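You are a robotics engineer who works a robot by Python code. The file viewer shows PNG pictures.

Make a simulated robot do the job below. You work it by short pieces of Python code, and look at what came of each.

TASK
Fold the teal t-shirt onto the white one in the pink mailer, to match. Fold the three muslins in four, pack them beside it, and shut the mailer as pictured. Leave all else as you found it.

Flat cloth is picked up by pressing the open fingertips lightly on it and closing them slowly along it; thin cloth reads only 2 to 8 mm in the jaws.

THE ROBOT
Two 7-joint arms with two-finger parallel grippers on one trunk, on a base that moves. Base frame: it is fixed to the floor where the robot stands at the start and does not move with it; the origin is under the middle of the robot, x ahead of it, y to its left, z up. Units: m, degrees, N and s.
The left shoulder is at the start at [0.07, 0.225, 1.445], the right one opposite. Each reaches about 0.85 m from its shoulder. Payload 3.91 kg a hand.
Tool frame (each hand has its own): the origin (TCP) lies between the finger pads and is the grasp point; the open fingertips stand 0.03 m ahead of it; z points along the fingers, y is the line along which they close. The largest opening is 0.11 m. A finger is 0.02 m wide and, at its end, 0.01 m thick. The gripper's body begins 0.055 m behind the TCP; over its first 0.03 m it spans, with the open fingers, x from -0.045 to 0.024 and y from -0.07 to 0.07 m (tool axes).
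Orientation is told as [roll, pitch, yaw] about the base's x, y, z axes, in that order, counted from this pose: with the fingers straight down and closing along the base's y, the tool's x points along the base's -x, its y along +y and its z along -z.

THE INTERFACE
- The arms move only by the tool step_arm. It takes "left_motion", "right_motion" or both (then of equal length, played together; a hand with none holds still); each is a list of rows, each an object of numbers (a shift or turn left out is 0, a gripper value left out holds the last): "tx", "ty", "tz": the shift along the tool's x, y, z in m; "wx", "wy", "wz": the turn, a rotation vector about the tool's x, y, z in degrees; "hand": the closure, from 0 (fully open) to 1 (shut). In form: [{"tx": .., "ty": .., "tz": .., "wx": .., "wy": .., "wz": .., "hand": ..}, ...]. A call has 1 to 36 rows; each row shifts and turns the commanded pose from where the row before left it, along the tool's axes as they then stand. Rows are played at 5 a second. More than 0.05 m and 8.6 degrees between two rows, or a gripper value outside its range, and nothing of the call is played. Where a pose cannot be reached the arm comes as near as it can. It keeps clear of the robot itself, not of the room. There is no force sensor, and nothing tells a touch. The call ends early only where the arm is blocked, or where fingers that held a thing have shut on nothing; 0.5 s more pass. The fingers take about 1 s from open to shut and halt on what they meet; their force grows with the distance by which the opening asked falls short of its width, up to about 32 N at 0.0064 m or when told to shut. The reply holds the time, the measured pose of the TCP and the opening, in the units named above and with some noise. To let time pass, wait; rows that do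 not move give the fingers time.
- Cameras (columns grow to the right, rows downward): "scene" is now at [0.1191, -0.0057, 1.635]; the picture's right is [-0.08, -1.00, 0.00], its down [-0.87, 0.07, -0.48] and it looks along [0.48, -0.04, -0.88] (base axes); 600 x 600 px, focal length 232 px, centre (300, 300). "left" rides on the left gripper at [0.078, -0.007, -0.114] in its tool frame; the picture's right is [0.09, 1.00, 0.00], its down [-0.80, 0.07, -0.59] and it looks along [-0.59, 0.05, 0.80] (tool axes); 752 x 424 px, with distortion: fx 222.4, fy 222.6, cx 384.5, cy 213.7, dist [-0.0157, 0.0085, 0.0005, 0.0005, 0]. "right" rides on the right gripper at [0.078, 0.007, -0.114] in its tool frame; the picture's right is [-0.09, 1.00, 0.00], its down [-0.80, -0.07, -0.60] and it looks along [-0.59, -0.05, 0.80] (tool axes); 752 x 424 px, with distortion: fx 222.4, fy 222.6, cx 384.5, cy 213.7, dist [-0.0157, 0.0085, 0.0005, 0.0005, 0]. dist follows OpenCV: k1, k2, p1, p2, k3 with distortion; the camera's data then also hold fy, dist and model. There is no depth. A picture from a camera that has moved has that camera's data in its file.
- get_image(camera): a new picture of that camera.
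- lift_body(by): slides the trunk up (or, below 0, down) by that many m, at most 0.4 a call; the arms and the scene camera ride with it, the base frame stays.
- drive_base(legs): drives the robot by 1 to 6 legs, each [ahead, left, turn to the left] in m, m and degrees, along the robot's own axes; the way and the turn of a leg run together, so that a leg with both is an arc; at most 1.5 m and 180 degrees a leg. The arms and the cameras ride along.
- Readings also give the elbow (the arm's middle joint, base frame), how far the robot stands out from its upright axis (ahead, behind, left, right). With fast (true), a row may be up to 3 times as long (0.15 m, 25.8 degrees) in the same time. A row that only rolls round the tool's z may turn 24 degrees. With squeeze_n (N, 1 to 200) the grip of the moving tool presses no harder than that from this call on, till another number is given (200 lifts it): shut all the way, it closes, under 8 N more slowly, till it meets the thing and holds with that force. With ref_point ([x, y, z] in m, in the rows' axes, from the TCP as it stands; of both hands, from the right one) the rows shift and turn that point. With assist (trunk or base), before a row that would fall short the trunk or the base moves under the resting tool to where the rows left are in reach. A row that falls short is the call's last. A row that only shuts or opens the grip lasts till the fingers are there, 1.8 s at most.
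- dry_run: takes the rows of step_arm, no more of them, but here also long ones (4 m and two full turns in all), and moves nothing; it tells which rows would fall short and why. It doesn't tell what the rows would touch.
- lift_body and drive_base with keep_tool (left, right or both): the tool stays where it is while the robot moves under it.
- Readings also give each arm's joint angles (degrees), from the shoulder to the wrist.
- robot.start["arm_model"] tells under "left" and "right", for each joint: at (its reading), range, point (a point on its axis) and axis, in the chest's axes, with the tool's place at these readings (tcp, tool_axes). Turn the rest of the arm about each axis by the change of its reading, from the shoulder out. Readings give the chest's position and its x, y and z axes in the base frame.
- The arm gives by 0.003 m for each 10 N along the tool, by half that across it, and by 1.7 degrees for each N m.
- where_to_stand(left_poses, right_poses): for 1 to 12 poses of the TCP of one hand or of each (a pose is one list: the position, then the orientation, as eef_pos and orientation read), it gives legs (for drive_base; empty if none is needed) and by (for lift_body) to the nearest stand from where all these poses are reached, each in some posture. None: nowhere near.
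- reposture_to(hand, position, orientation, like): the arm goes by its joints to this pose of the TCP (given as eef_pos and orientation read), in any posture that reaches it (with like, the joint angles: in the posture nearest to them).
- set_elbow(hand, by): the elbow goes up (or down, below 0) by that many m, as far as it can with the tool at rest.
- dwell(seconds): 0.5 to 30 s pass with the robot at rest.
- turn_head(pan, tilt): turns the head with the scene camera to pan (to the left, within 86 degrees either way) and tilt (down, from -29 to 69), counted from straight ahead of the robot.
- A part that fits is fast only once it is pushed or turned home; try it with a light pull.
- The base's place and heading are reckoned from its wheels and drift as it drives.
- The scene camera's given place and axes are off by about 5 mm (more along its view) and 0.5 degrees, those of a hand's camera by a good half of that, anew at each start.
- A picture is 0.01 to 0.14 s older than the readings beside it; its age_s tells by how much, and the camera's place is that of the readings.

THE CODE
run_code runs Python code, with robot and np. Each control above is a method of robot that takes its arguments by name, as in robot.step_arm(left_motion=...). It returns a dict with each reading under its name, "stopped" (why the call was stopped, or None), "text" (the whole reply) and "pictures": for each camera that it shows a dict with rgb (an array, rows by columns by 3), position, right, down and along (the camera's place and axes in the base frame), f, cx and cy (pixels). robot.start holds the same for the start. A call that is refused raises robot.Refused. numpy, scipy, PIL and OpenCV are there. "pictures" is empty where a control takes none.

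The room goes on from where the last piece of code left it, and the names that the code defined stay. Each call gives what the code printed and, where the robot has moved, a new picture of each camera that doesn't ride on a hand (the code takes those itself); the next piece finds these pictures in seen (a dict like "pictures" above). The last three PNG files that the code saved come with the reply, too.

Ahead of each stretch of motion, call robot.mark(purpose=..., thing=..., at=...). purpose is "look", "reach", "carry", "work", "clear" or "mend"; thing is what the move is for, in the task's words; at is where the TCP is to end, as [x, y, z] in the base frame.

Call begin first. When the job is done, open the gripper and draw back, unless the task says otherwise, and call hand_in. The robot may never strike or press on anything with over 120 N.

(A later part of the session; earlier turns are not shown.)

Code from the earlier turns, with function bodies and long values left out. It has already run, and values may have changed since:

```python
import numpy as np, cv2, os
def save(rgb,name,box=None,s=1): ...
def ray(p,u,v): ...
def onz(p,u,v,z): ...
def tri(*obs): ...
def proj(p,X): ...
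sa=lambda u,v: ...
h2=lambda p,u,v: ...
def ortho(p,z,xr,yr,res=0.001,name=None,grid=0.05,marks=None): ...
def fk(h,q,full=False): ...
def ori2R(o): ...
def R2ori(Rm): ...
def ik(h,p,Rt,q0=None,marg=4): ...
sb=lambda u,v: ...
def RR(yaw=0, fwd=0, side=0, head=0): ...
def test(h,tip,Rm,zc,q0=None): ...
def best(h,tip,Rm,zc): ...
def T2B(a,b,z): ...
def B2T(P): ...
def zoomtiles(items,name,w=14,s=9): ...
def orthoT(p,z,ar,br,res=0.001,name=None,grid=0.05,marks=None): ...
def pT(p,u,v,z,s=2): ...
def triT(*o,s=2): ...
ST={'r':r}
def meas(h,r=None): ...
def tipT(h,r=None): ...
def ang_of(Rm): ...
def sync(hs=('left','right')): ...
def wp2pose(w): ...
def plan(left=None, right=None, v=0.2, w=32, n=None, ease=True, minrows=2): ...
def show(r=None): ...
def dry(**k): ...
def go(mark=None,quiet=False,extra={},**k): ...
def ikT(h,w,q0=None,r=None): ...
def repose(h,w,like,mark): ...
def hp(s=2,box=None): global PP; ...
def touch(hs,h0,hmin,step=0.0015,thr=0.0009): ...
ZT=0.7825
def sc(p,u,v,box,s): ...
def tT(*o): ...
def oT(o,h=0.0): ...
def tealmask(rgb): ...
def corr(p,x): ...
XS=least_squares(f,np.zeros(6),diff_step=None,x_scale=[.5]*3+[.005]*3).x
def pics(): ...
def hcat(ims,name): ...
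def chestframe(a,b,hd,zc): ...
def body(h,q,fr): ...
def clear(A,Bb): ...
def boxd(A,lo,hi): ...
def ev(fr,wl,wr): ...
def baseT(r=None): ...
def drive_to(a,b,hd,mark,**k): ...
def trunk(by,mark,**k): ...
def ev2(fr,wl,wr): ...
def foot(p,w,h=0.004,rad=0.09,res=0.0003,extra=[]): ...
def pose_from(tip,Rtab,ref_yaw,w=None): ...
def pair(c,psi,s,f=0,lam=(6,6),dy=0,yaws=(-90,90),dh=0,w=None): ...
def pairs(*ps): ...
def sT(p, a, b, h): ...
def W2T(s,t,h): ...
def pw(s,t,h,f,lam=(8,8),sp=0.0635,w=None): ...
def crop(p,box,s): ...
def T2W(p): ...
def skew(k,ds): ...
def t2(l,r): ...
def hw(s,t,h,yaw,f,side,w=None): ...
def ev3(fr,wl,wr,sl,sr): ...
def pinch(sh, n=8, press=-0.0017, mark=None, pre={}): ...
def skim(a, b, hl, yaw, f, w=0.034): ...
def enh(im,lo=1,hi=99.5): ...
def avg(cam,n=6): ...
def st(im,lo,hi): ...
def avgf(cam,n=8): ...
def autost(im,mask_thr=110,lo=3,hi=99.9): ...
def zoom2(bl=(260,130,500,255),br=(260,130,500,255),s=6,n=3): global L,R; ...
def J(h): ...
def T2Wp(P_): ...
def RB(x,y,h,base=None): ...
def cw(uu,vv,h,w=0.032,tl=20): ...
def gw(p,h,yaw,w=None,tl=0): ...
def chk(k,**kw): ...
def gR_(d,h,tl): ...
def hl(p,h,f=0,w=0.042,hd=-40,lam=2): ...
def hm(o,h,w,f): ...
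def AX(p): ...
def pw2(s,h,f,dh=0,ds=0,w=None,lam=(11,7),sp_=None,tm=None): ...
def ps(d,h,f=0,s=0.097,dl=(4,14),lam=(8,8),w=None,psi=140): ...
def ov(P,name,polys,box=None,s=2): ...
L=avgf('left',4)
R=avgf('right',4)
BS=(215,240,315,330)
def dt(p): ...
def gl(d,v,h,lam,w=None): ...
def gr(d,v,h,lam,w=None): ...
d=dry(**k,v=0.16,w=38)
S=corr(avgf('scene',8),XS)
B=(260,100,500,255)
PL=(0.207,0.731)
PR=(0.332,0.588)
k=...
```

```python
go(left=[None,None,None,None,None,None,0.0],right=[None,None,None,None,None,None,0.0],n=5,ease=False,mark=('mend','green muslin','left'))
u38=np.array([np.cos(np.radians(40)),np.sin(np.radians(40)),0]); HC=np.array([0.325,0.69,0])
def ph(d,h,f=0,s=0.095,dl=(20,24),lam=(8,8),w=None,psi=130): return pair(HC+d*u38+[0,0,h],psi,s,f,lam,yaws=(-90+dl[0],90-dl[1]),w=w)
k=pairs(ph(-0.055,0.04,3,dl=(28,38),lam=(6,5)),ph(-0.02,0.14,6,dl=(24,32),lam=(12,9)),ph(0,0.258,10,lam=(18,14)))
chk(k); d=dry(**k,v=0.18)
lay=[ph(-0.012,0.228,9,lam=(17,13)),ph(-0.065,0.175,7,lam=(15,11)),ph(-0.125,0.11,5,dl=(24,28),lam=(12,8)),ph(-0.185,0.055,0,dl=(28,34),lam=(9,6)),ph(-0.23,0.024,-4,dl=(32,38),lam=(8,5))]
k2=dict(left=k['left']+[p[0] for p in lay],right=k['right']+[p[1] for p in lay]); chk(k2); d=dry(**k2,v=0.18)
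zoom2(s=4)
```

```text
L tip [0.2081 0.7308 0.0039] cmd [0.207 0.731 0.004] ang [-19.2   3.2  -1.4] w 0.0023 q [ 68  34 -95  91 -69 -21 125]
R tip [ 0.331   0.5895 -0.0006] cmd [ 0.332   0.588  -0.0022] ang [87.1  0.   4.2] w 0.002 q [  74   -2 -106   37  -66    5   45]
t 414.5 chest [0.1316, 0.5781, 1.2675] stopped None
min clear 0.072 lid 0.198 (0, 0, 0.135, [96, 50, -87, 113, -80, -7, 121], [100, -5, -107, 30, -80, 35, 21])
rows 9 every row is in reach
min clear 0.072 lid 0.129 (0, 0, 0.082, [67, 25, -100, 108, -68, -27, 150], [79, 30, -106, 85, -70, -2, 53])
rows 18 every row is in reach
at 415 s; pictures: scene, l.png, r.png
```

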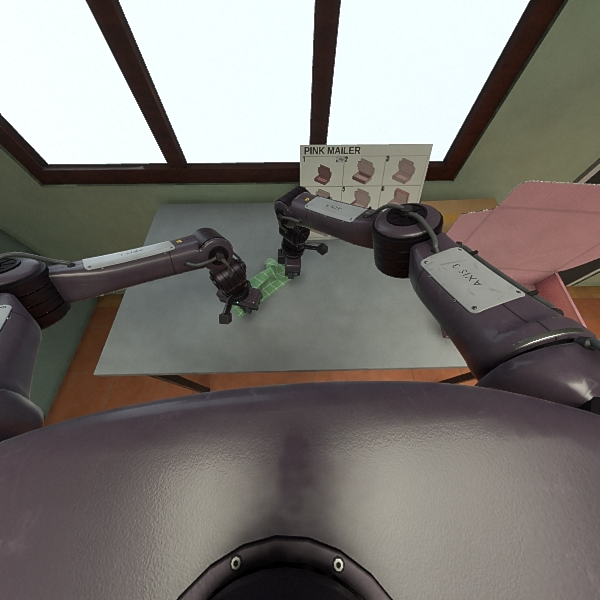

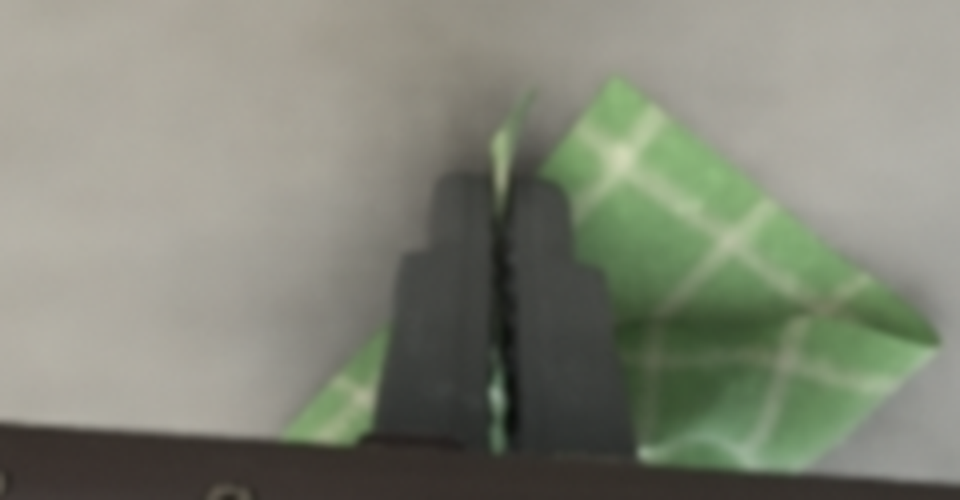

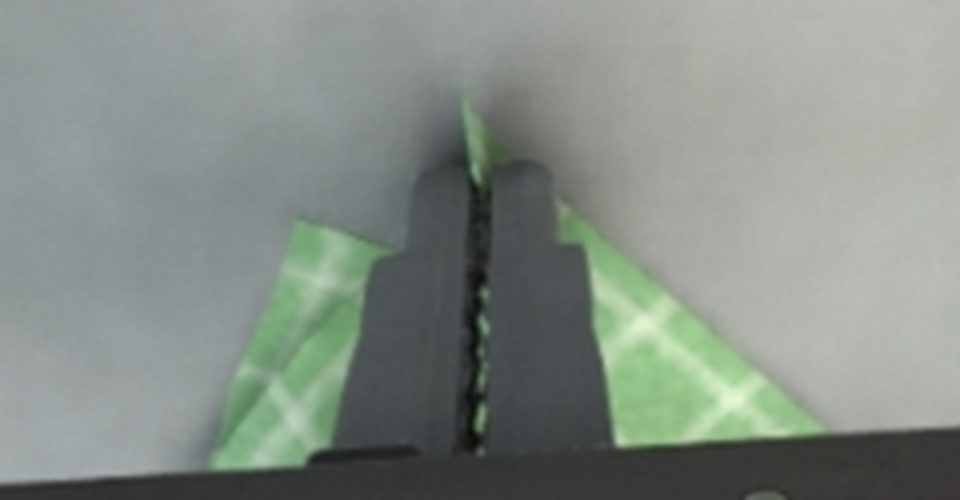

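```python
go(**k,v=0.18,mark=('mend','green muslin','left'))
S=corr(avgf('scene',2),XS); save(S['rgb'],'s0.png',(180,170,360,350),5)
assert ST['r']['left_gripper_width']>0.001 and ST['r']['right_gripper_width']>0.001
k=pairs(*lay); assert 'every row' in dry(**k,v=0.16)['text']
go(**k,v=0.16,mark=('work','green muslin','left'))
S=corr(avgf('scene',6),XS); orthoT(S,ZT+0.003,(0.0,0.46),(0.38,0.86),0.0005,'o.png')
PP=pics(); save(np.hstack([PP['left']['rgb'][60:300,180:600],PP['right']['rgb'][60:300,180:600]]),'l.png',None,2)
```

```text
L tip [0.2646 0.7631 0.2574] cmd [0.2639 0.7628 0.258 ] ang [-30.   19.3  -7.8] w 0.0023 q [105  50 -98 114 -74  -4 123]
R tip [0.3851 0.6176 0.258 ] cmd [0.3861 0.6172 0.258 ] ang [107.5  -1.7  17.2] w 0.002 q [ 104   -1 -114   40  -72   41   30]
t 417.4 chest [0.1322, 0.5785, 1.2683] stopped None
rows 12 every row is in reach
L tip [0.088  0.6142 0.0232] cmd [0.0877 0.6149 0.024 ] ang [-17.6   2.3  -8.7] w 0.0023 q [  74   24 -108  110  -62  -23  153]
R tip [0.2086 0.4678 0.0235] cmd [0.2099 0.4694 0.024 ] ang [92.1 -6.4  1.3] w 0.002 q [  85   28 -116   87  -64    3   57]
t 420.5 chest [0.1317, 0.5771, 1.2683] stopped None
at 420 s; pictures: scene, s0.png, o.png, l.png
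```

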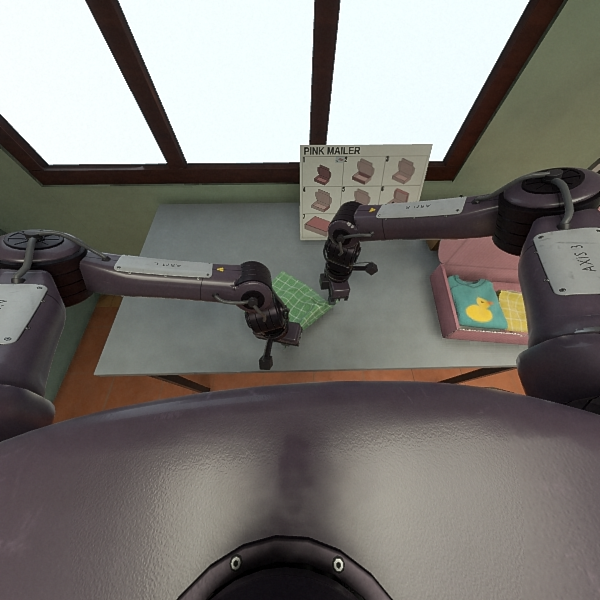

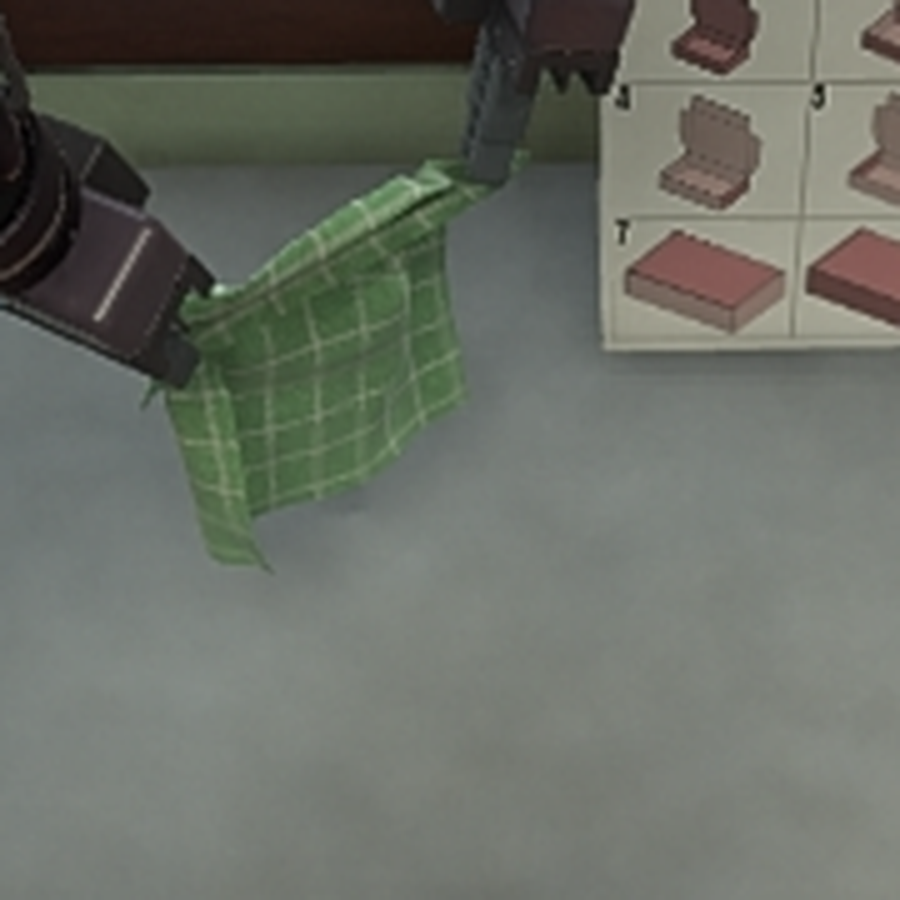

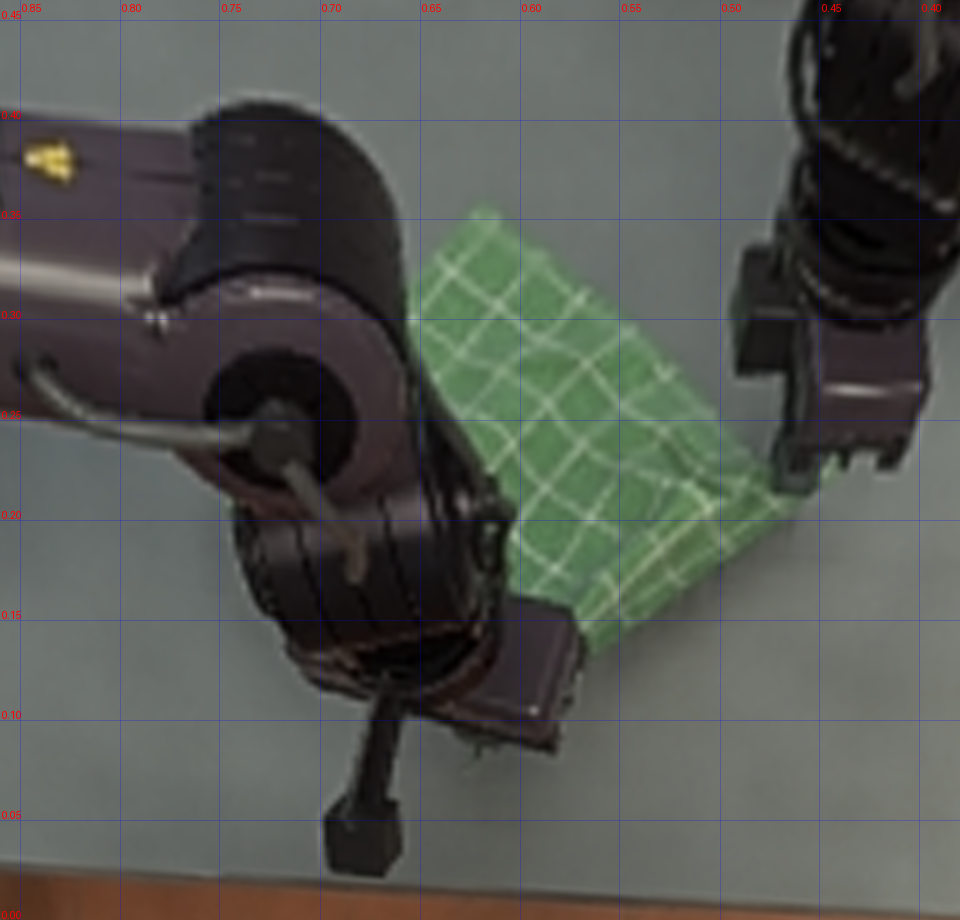

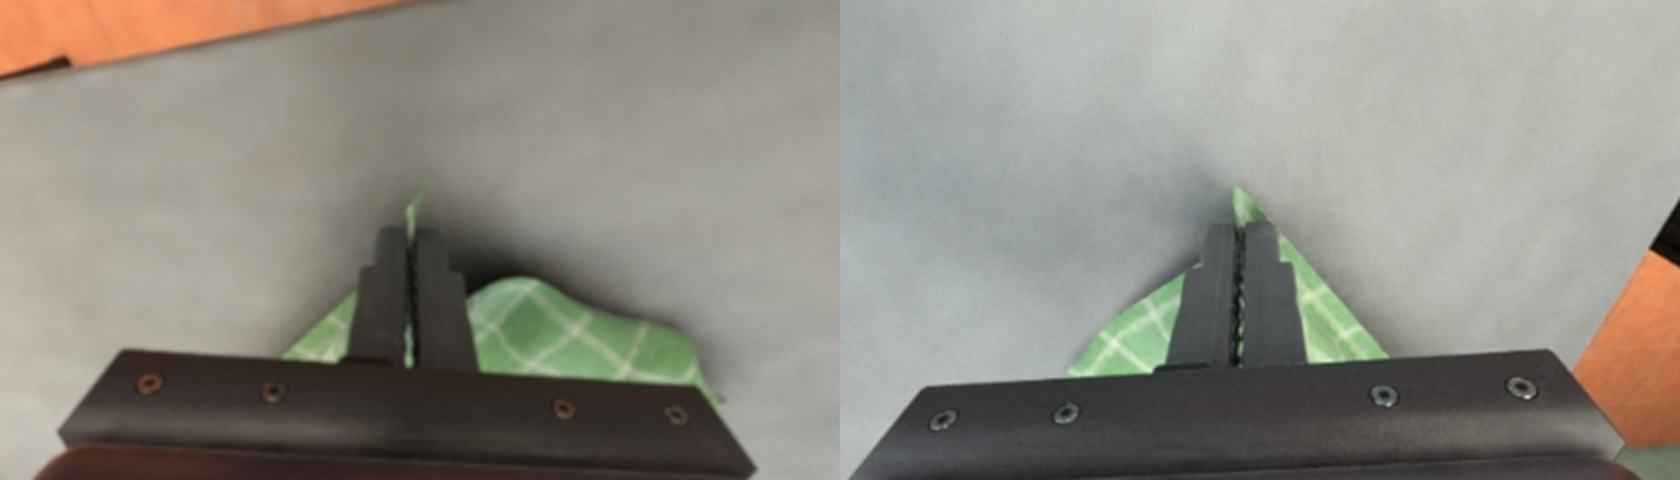

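```python
zoom2((300,140,580,290),(260,130,500,255),5,5)
S=corr(avgf('scene',6),XS); save(S['rgb'],'s.png',(230,255,350,350),10)
```

```text
at 420 s; pictures: l.png, r.png, s.png
```

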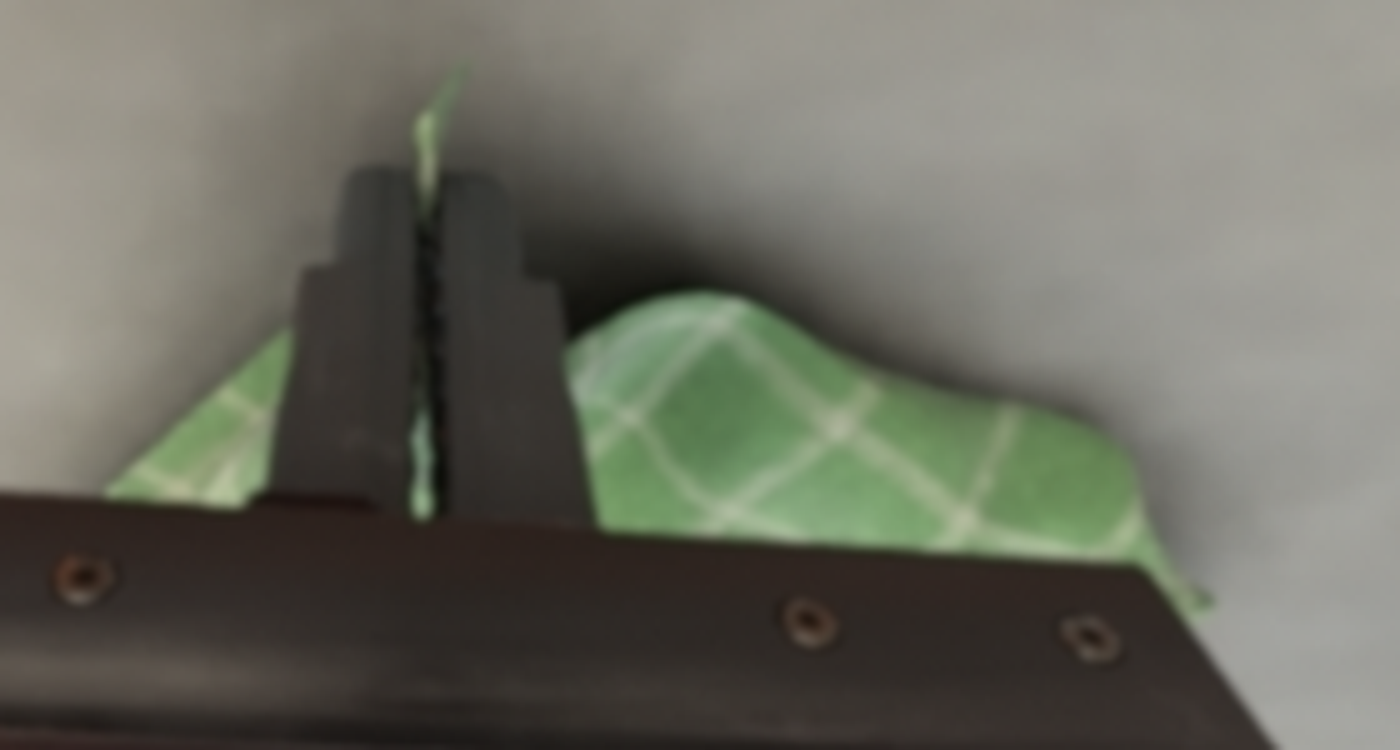

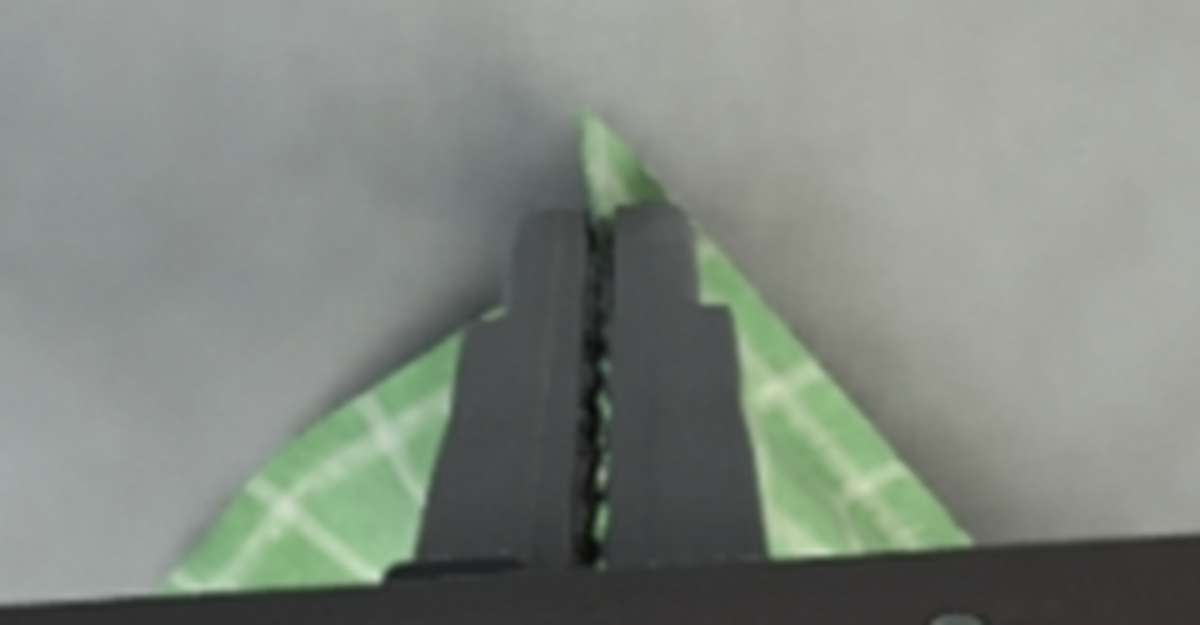

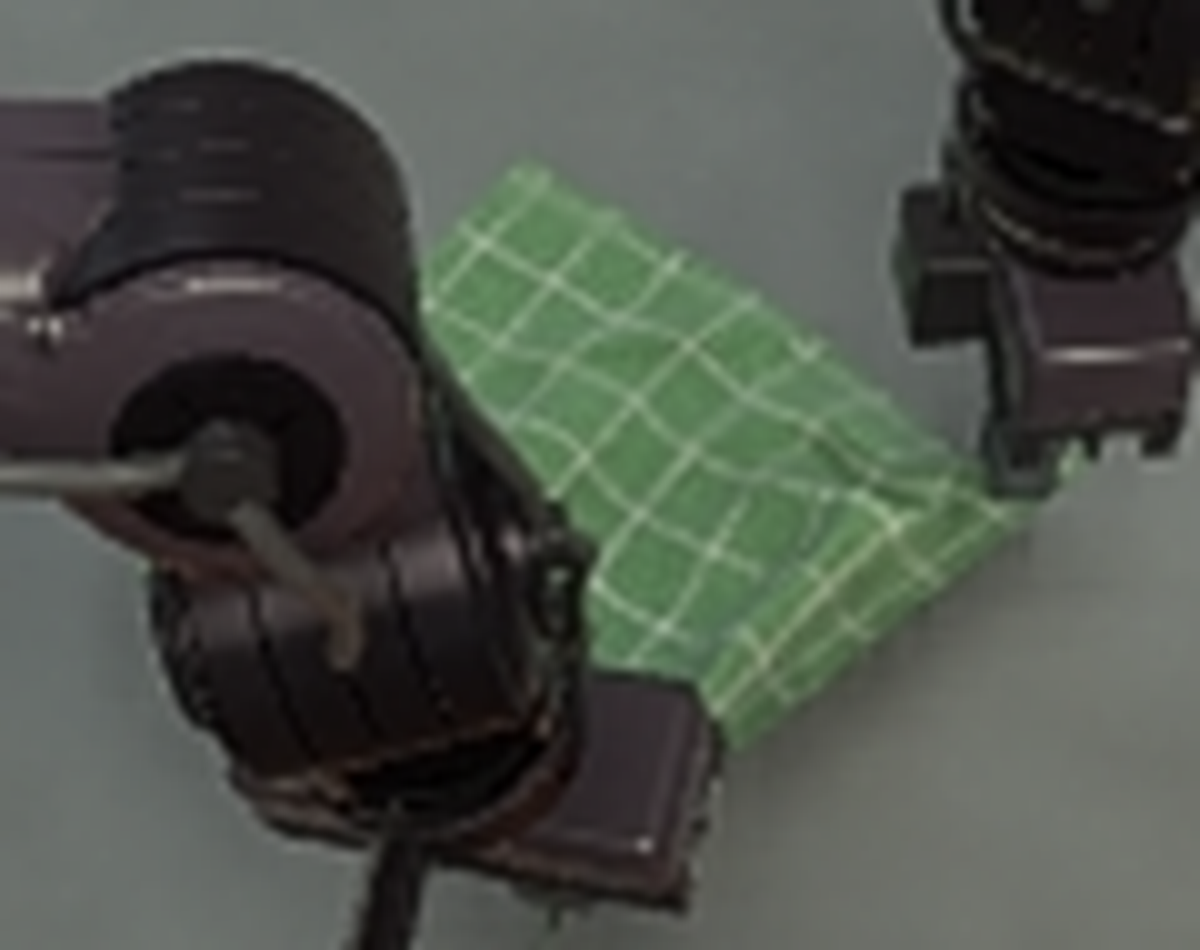

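```python
B=(300,140,580,290)
for nm,uv in (('far',(1213,603)),('s1',(1135,470)),('s2',(1012,403)),('s3',(868,378)),('s4',(720,293)),('x1',(728,322)),('x2',(838,425)),('x3',(965,520)),('x4',(1125,535)),('y1',(632,415)),('y2',(728,517))):
    print('L',nm,[oT(sc(L,*uv,B,5),h)[:2].round(3).tolist() for h in (0.003,0.012,0.022,0.032)])
BS2=(230,255,350,350)
for uv in ((528,158),(482,243),(430,305),(755,297),(688,350),(636,403),(588,455),(812,345),(745,397),(695,455),(642,512),(598,580)): print('S',uv,oT(sc(S,*uv,BS2,10),0.004)[:2].round(3))
```

```text
L far [[0.209, 0.746], [0.198, 0.74], [0.184, 0.734], [0.172, 0.728]]
L s1 [[0.17, 0.726], [0.161, 0.722], [0.15, 0.717], [0.14, 0.712]]
L s2 [[0.152, 0.704], [0.143, 0.701], [0.134, 0.698], [0.124, 0.694]]
L s3 [[0.143, 0.68], [0.135, 0.678], [0.126, 0.676], [0.118, 0.675]]
L s4 [[0.122, 0.656], [0.115, 0.655], [0.108, 0.655], [0.1, 0.655]]
L x1 [[0.128, 0.656], [0.121, 0.656], [0.113, 0.656], [0.105, 0.656]]
L x2 [[0.154, 0.675], [0.146, 0.673], [0.136, 0.672], [0.126, 0.671]]
L x3 [[0.181, 0.698], [0.171, 0.696], [0.16, 0.693], [0.149, 0.69]]
L x4 [[0.188, 0.727], [0.177, 0.722], [0.166, 0.718], [0.154, 0.713]]
L y1 [[0.148, 0.638], [0.14, 0.639], [0.131, 0.64], [0.122, 0.641]]
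L y2 [[0.177, 0.654], [0.167, 0.654], [0.156, 0.654], [0.146, 0.654]]
S (528, 158) [0.358 0.617]
S (482, 243) [0.323 0.635]
S (430, 305) [0.3   0.653]
S (755, 297) [0.295 0.543]
S (688, 350) [0.276 0.567]
S (636, 403) [0.257 0.586]
S (588, 455) [0.238 0.603]
S (812, 345) [0.275 0.526]
S (745, 397) [0.256 0.55 ]
S (695, 455) [0.236 0.568]
S (642, 512) [0.216 0.587]
S (598, 580) [0.193 0.602]
at 420 s; pictures: none, as the robot has not moved
```

```python
c1=np.array([0.184,0.497,0])
k=pairs(pair((0.166,0.516,0.026),131,0.096,-5,(7,5),yaws=(-56,52)),pair(c1+[-0.003,-0.002,0.02],132,0.097,-8,(6,5),yaws=(-54,50)),pair(c1+[0.002,0.002,0.005],132,0.098,-6,(5,5),yaws=(-52,50)))
chk(k); assert 'every row' in dry(**k,v=0.1)['text']
go(**k,v=0.1,mark=('work','green muslin','left'),quiet=True)
k=pairs(pair(c1+[-0.003,-0.003,0.004],132,0.102,-3,(5,5),yaws=(-52,50),w=0.036))
go(**k,n=3,ease=False,mark=('clear','green muslin','left'),quiet=True)
k=pairs(pair(c1+[-0.004,-0.004,0.018],132,0.106,0,(5,5),yaws=(-54,52),w=0.044),pair(c1+[0.02,0.03,0.058],134,0.112,3,(7,7),yaws=(-70,70),w=0.044),pair(c1+[0.062,0.085,0.052],136,0.114,0,(7,7),w=0.042))
chk(k); assert 'every row' in dry(**k,v=0.14)['text']
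go(**k,v=0.14,w=36,mark=('reach','green muslin','left'))
zoom2((200,100,570,255),(200,100,570,255),4,4)
S=corr(avgf('scene',6),XS); orthoT(S,ZT+0.003,(0.04,0.46),(0.36,0.82),0.0005,'o.png')
```

```text
min clear 0.077 lid 0.124 (0, 0, 0.077, [72, 14, -105, 93, -63, -16, 156], [84, 25, -119, 72, -63, 10, 48])
rows 5 every row is in reach
min clear 0.093 lid 0.108 (0, 0, 0.148, [84, 27, -111, 105, -63, -15, 122], [90, 10, -125, 56, -59, 25, 6])
rows 9 every row is in reach
L tip [0.1644 0.6608 0.0517] cmd [0.164  0.6612 0.052 ] ang [-43.8   4.9  -5. ] w 0.0441 q [  84   27 -110  105  -63  -15  122]
R tip [0.3282 0.5034 0.0523] cmd [0.328  0.5028 0.052 ] ang [136.3  -5.1   4.7] w 0.0441 q [  90   10 -125   56  -59   25    6]
t 425.9 chest [0.1321, 0.5773, 1.2676] stopped None
at 426 s; pictures: scene, l.png, r.png, o.png
```

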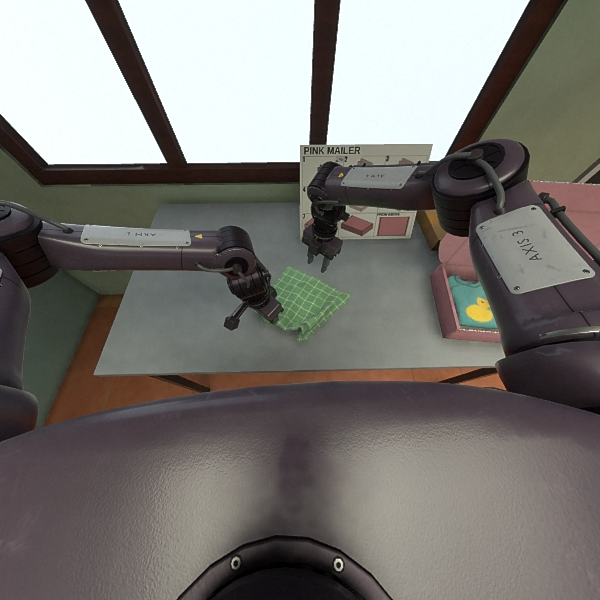

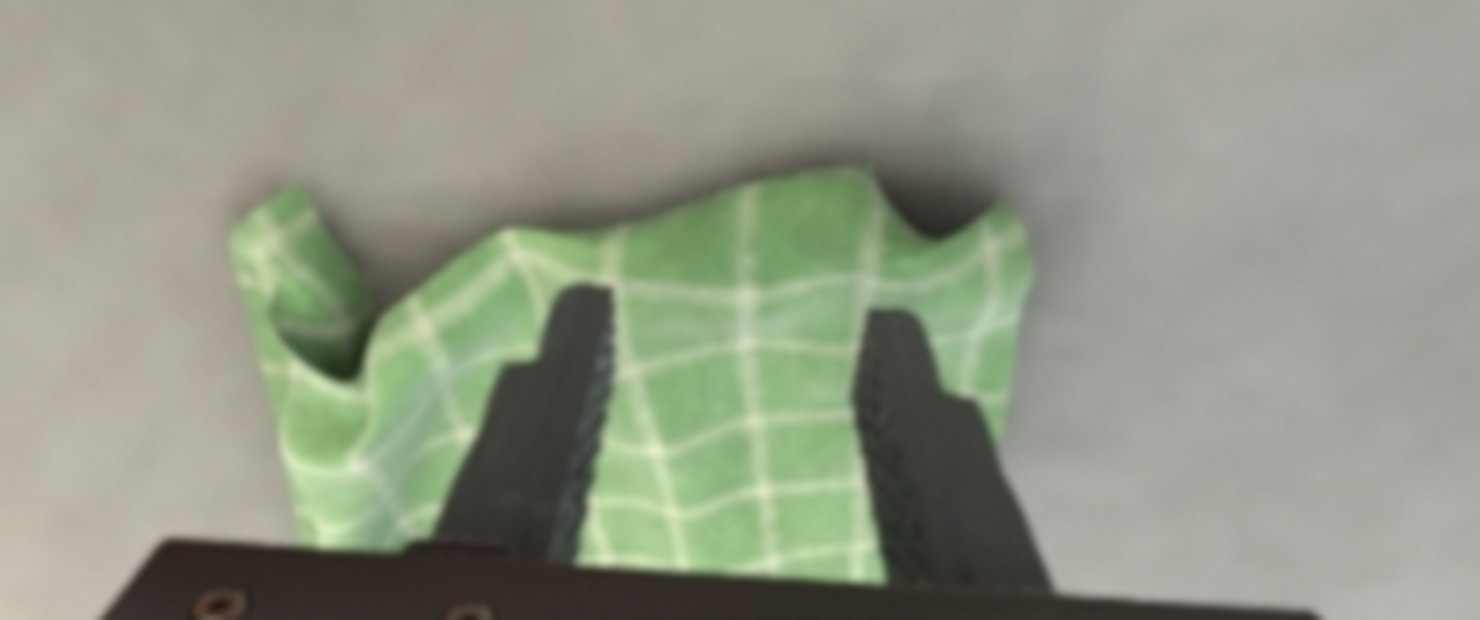

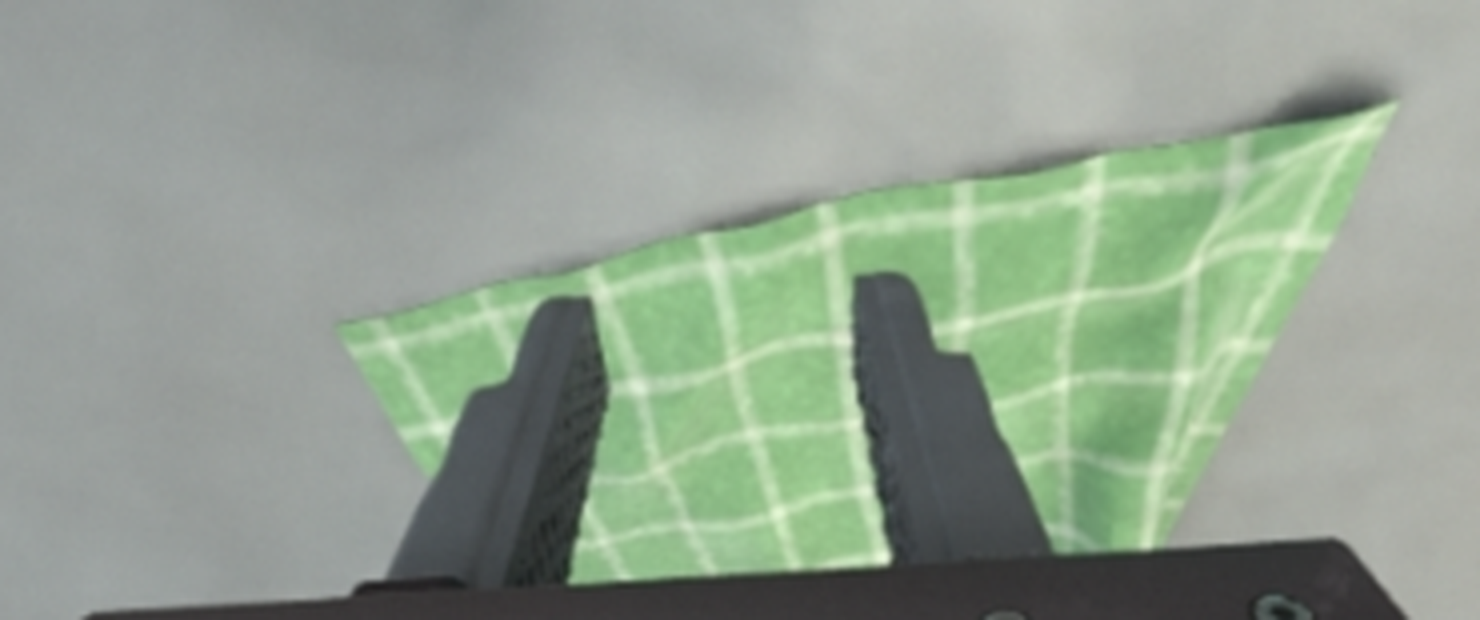

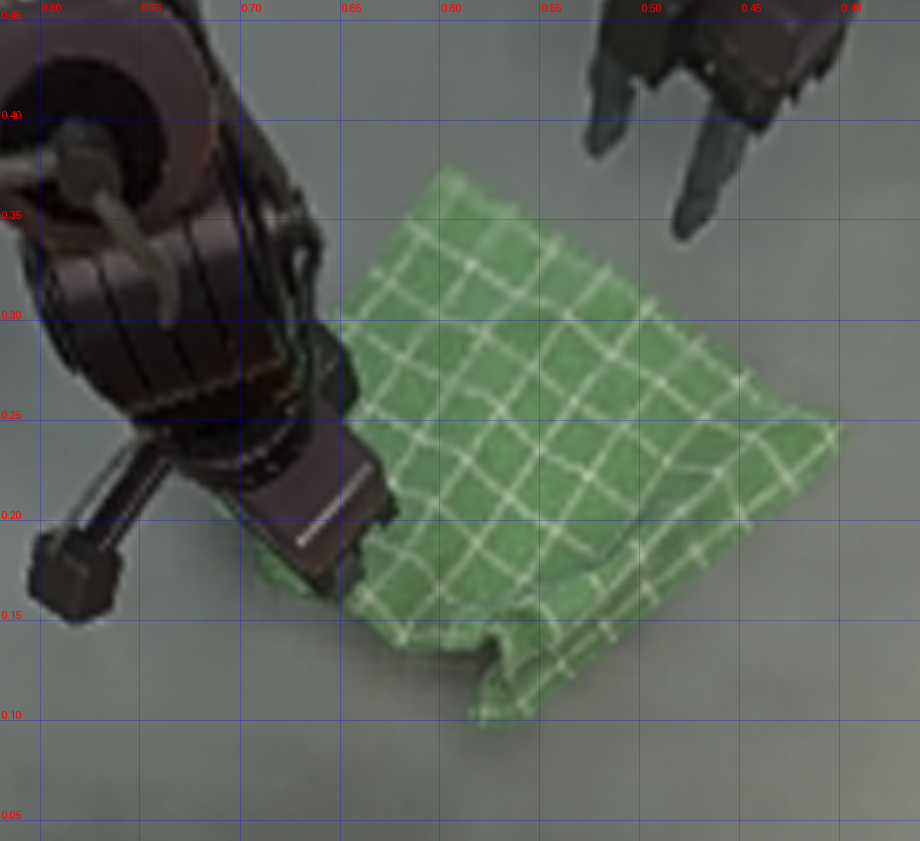

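```python
k=pairs(pair((0.238,0.582,0.058),95,0.11,3,(8,8)),pair((0.228,0.582,0.045),53,0.108,0,(5,7),w=0.042))
chk(k); assert 'every row' in dry(**k,v=0.18,w=38)['text']
go(**k,v=0.18,w=38,mark=('reach','green muslin','left'))
zoom2((200,100,570,255),(200,100,570,255),4,4)
S=corr(avgf('scene',6),XS); orthoT(S,ZT+0.003,(0.04,0.46),(0.36,0.82),0.0005,'o.png')
```

```text
min clear 0.141 lid 0.128 (0, 0, 0.141, [93, 8, -128, 68, -53, 20, 27], [81, 38, -109, 108, -62, -16, 104])
rows 12 every row is in reach
L tip [0.2932 0.6678 0.0444] cmd [0.293  0.6683 0.045 ] ang [-127.2   -3.2   -3.9] w 0.0441 q [  92    9 -126   68  -54   19   26]
R tip [0.1632 0.496  0.0446] cmd [0.163  0.4957 0.045 ] ang [52.9  4.3  5.7] w 0.0441 q [  81   38 -108  109  -62  -16  104]
t 428.9 chest [0.1321, 0.5772, 1.2674] stopped None
at 429 s; pictures: scene, l.png, r.png, o.png
```

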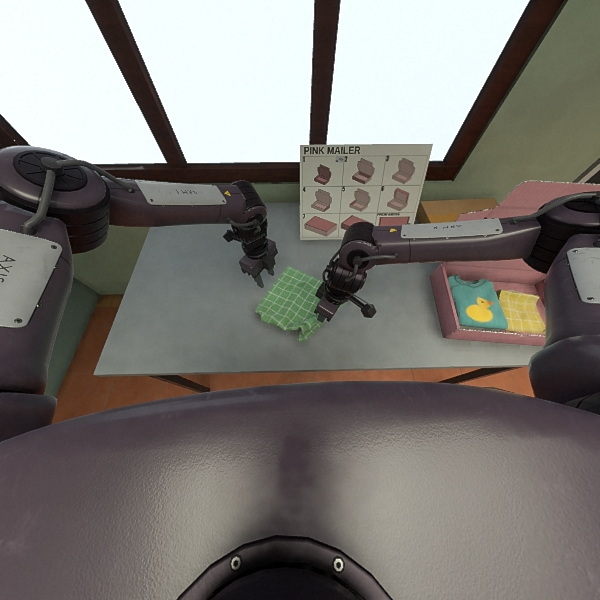

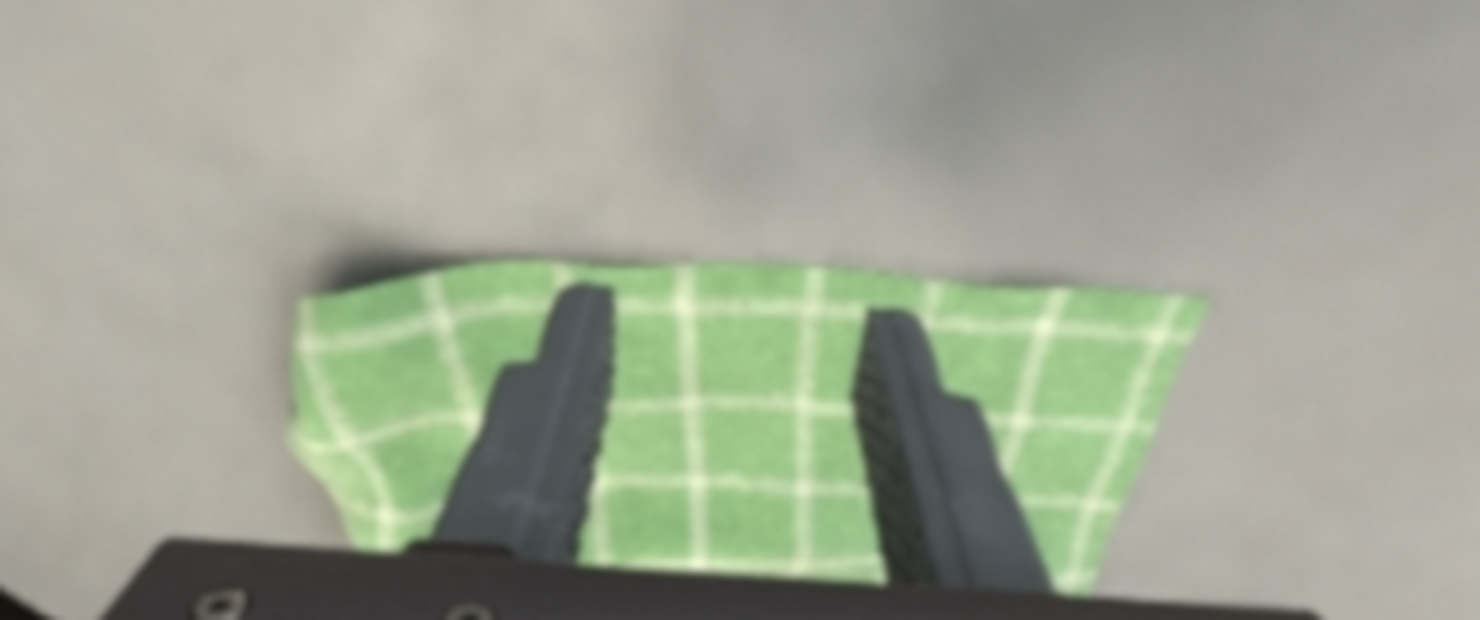

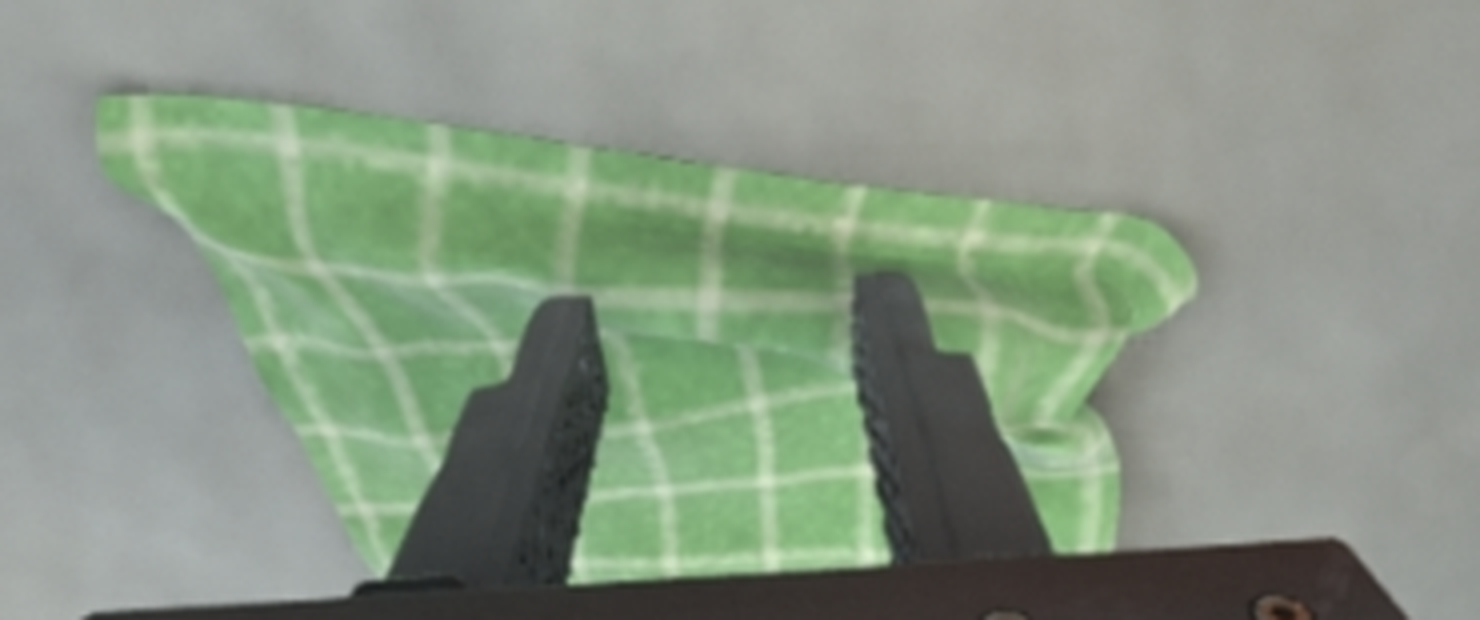

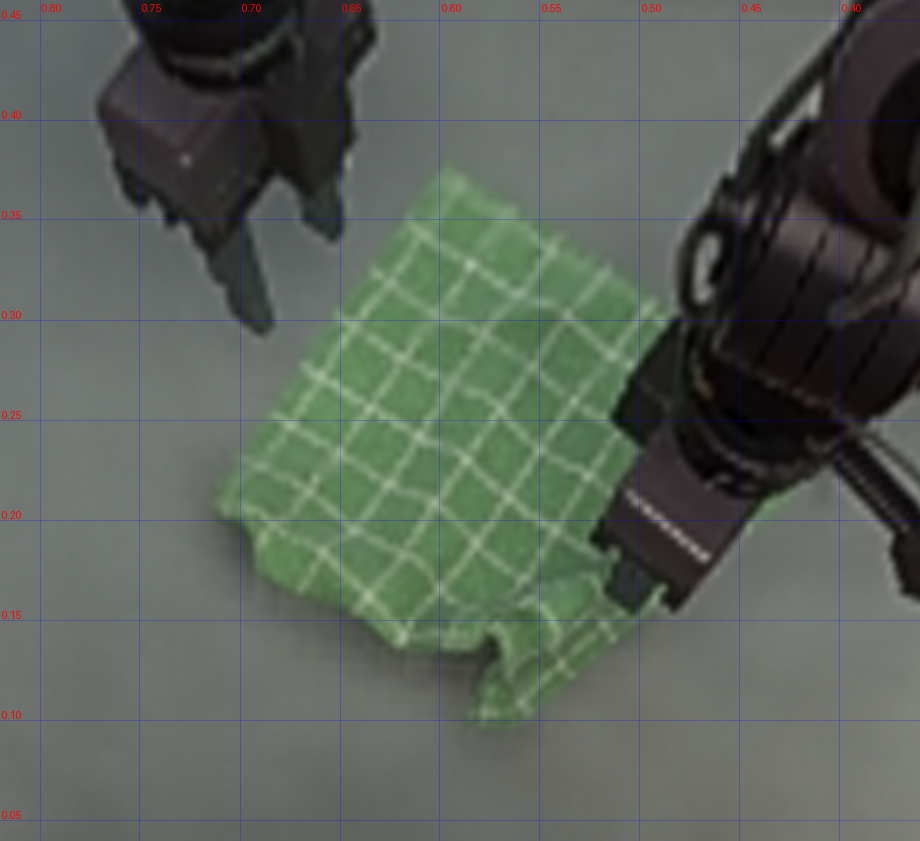

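```python
B=(200,100,570,255)
eL=oT(sc(L,685,264,B,4),0.002); iL=oT(sc(L,692,402,B,4),0.002); eR=oT(sc(R,725,169,B,4),0.002); iR=oT(sc(R,720,212,B,4),0.004)
a4=oT(sc(R,858,186,B,4),0.002); a6=oT(sc(R,582,147,B,4),0.002)
dL=(iL-eL)[:2]; dL/=np.linalg.norm(dL); t_=(a4-a6)[:2]; t_/=np.linalg.norm(t_); dR=np.array([t_[1],-t_[0]])
yL=np.degrees(np.arctan2(dL[1],dL[0])); yR=np.degrees(np.arctan2(dR[1],dR[0])); print(eL,yL,eR,iR,yR)
PL=eL[:2]+0.015*dL; PR=eR[:2]+0.013*dR; print(PL,PR,np.linalg.norm(PL-PR))
k=dict(left=[gw(PL,0.014,yL,0.042,3),gw(PL,-0.0028,yL,0.042,2)],right=[gw(PR-0.004*dR,0.022,yR,0.042,5),gw(PR,-0.0028,yR,0.042,2)],v=0.06)
assert 'every row' in dry(**k)['text']
go(**k,mark=('reach','green muslin','left'))
zoom2(s=5)
```

```text
[0.2767 0.6664 0.002 ] -121.75948008481281 [0.1572 0.4865 0.002 ] [0.164  0.4923 0.004 ] 39.275537150954996
[0.26880468 0.65364602] [0.16726344 0.49472966] 0.18858694528608272
rows 7 every row is in reach
L tip [ 0.2692  0.6522 -0.0007] cmd [ 0.2688  0.6536 -0.0028] ang [-121.8   -0.9   -1.9] w 0.0413 q [  87    6 -127   68  -52   12   35]
R tip [ 0.1663  0.4959 -0.0009] cmd [ 0.1673  0.4947 -0.0028] ang [39.3  1.5  1.3] w 0.041 q [  75   32 -108   98  -64  -17  115]
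t 431.0 chest [0.1306, 0.5769, 1.2672] stopped None
at 431 s; pictures: scene, l.png, r.png
```

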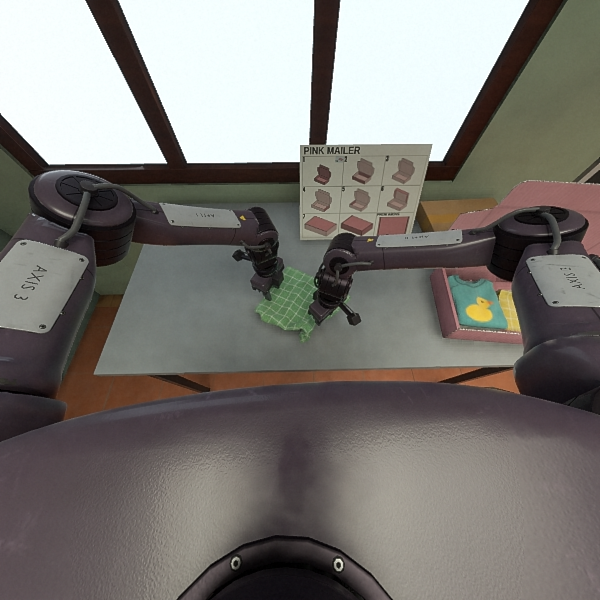

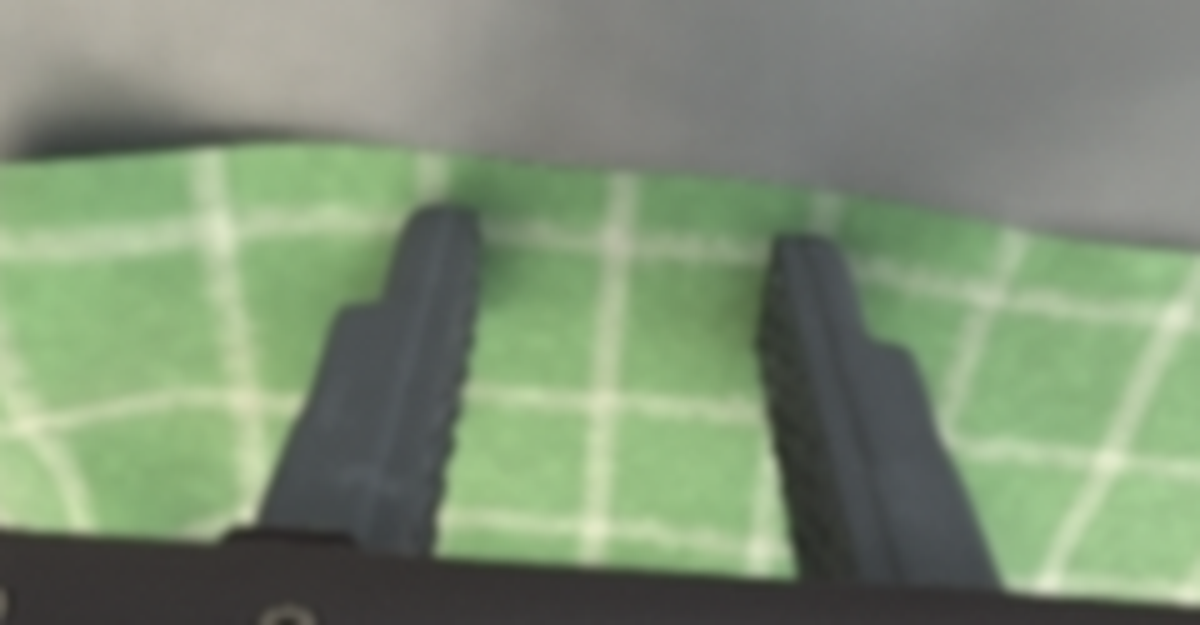

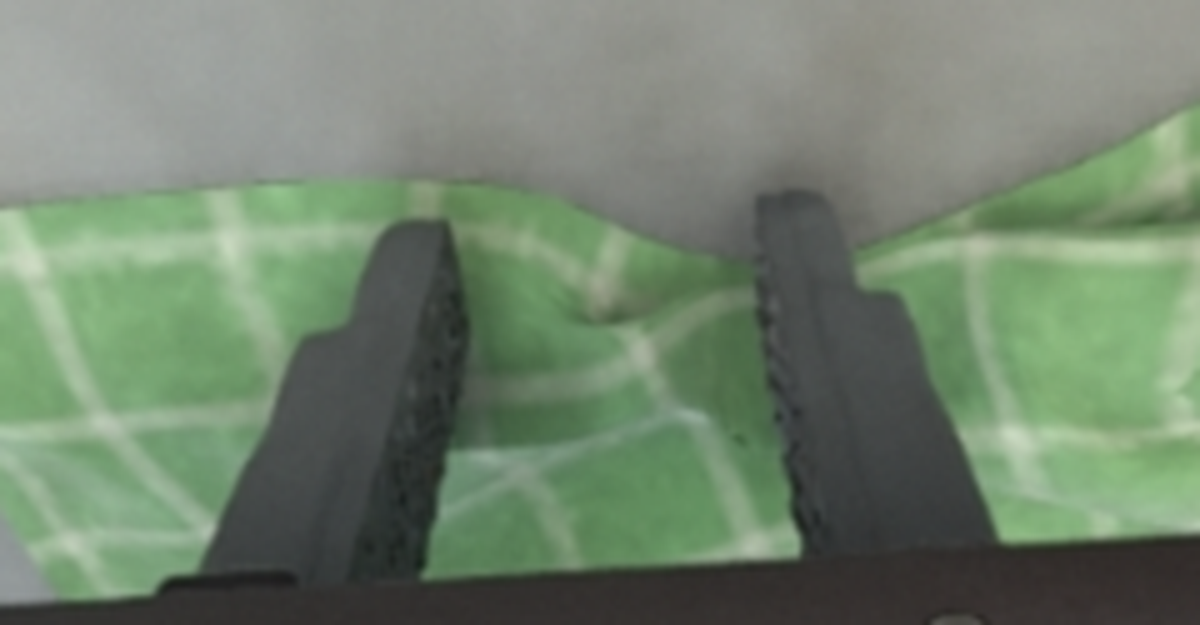

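```python
go(left=[None,None,None,None,None,None,0.0],right=gw(PR-0.002*dR,0.032,yR+5,0.042,4),n=5,ease=False,mark=('reach','green muslin','left'),quiet=True)
zoom2(s=4); R0=R
um=np.array([np.cos(np.radians(55)),np.sin(np.radians(55))])
k=dict(left=[gw(PL+0.008*um,0.006,yL,None,3),gw(PL+0.05*um,0.010,-124,None,3)],right=[gw(PR,0.032,yR+6,None,4),gw(PR+0.004*um,0.03,yR+8,None,4)],v=0.08)
assert 'every row' in dry(**k)['text']
go(**k,mark=('work','green muslin','left'))
save(R0['rgb'],'r0.png',(200,100,570,255),3)
zoom2((200,100,570,255),(200,100,570,255),4,4)
```

```text
rows 5 every row is in reach
L tip [0.2975 0.6937 0.0102] cmd [0.2975 0.6946 0.01  ] ang [-124.    -1.7   -2.5] w 0.002 q [  87   10 -126   65  -54   15   25]
R tip [0.1689 0.4987 0.0301] cmd [0.1696 0.498  0.03  ] ang [47.3  2.8  3.2] w 0.041 q [  79   34 -108  104  -64  -16  110]
t 434.0 chest [0.1321, 0.5772, 1.2672] stopped None
at 434 s; pictures: scene, r0.png, l.png, r.png
```

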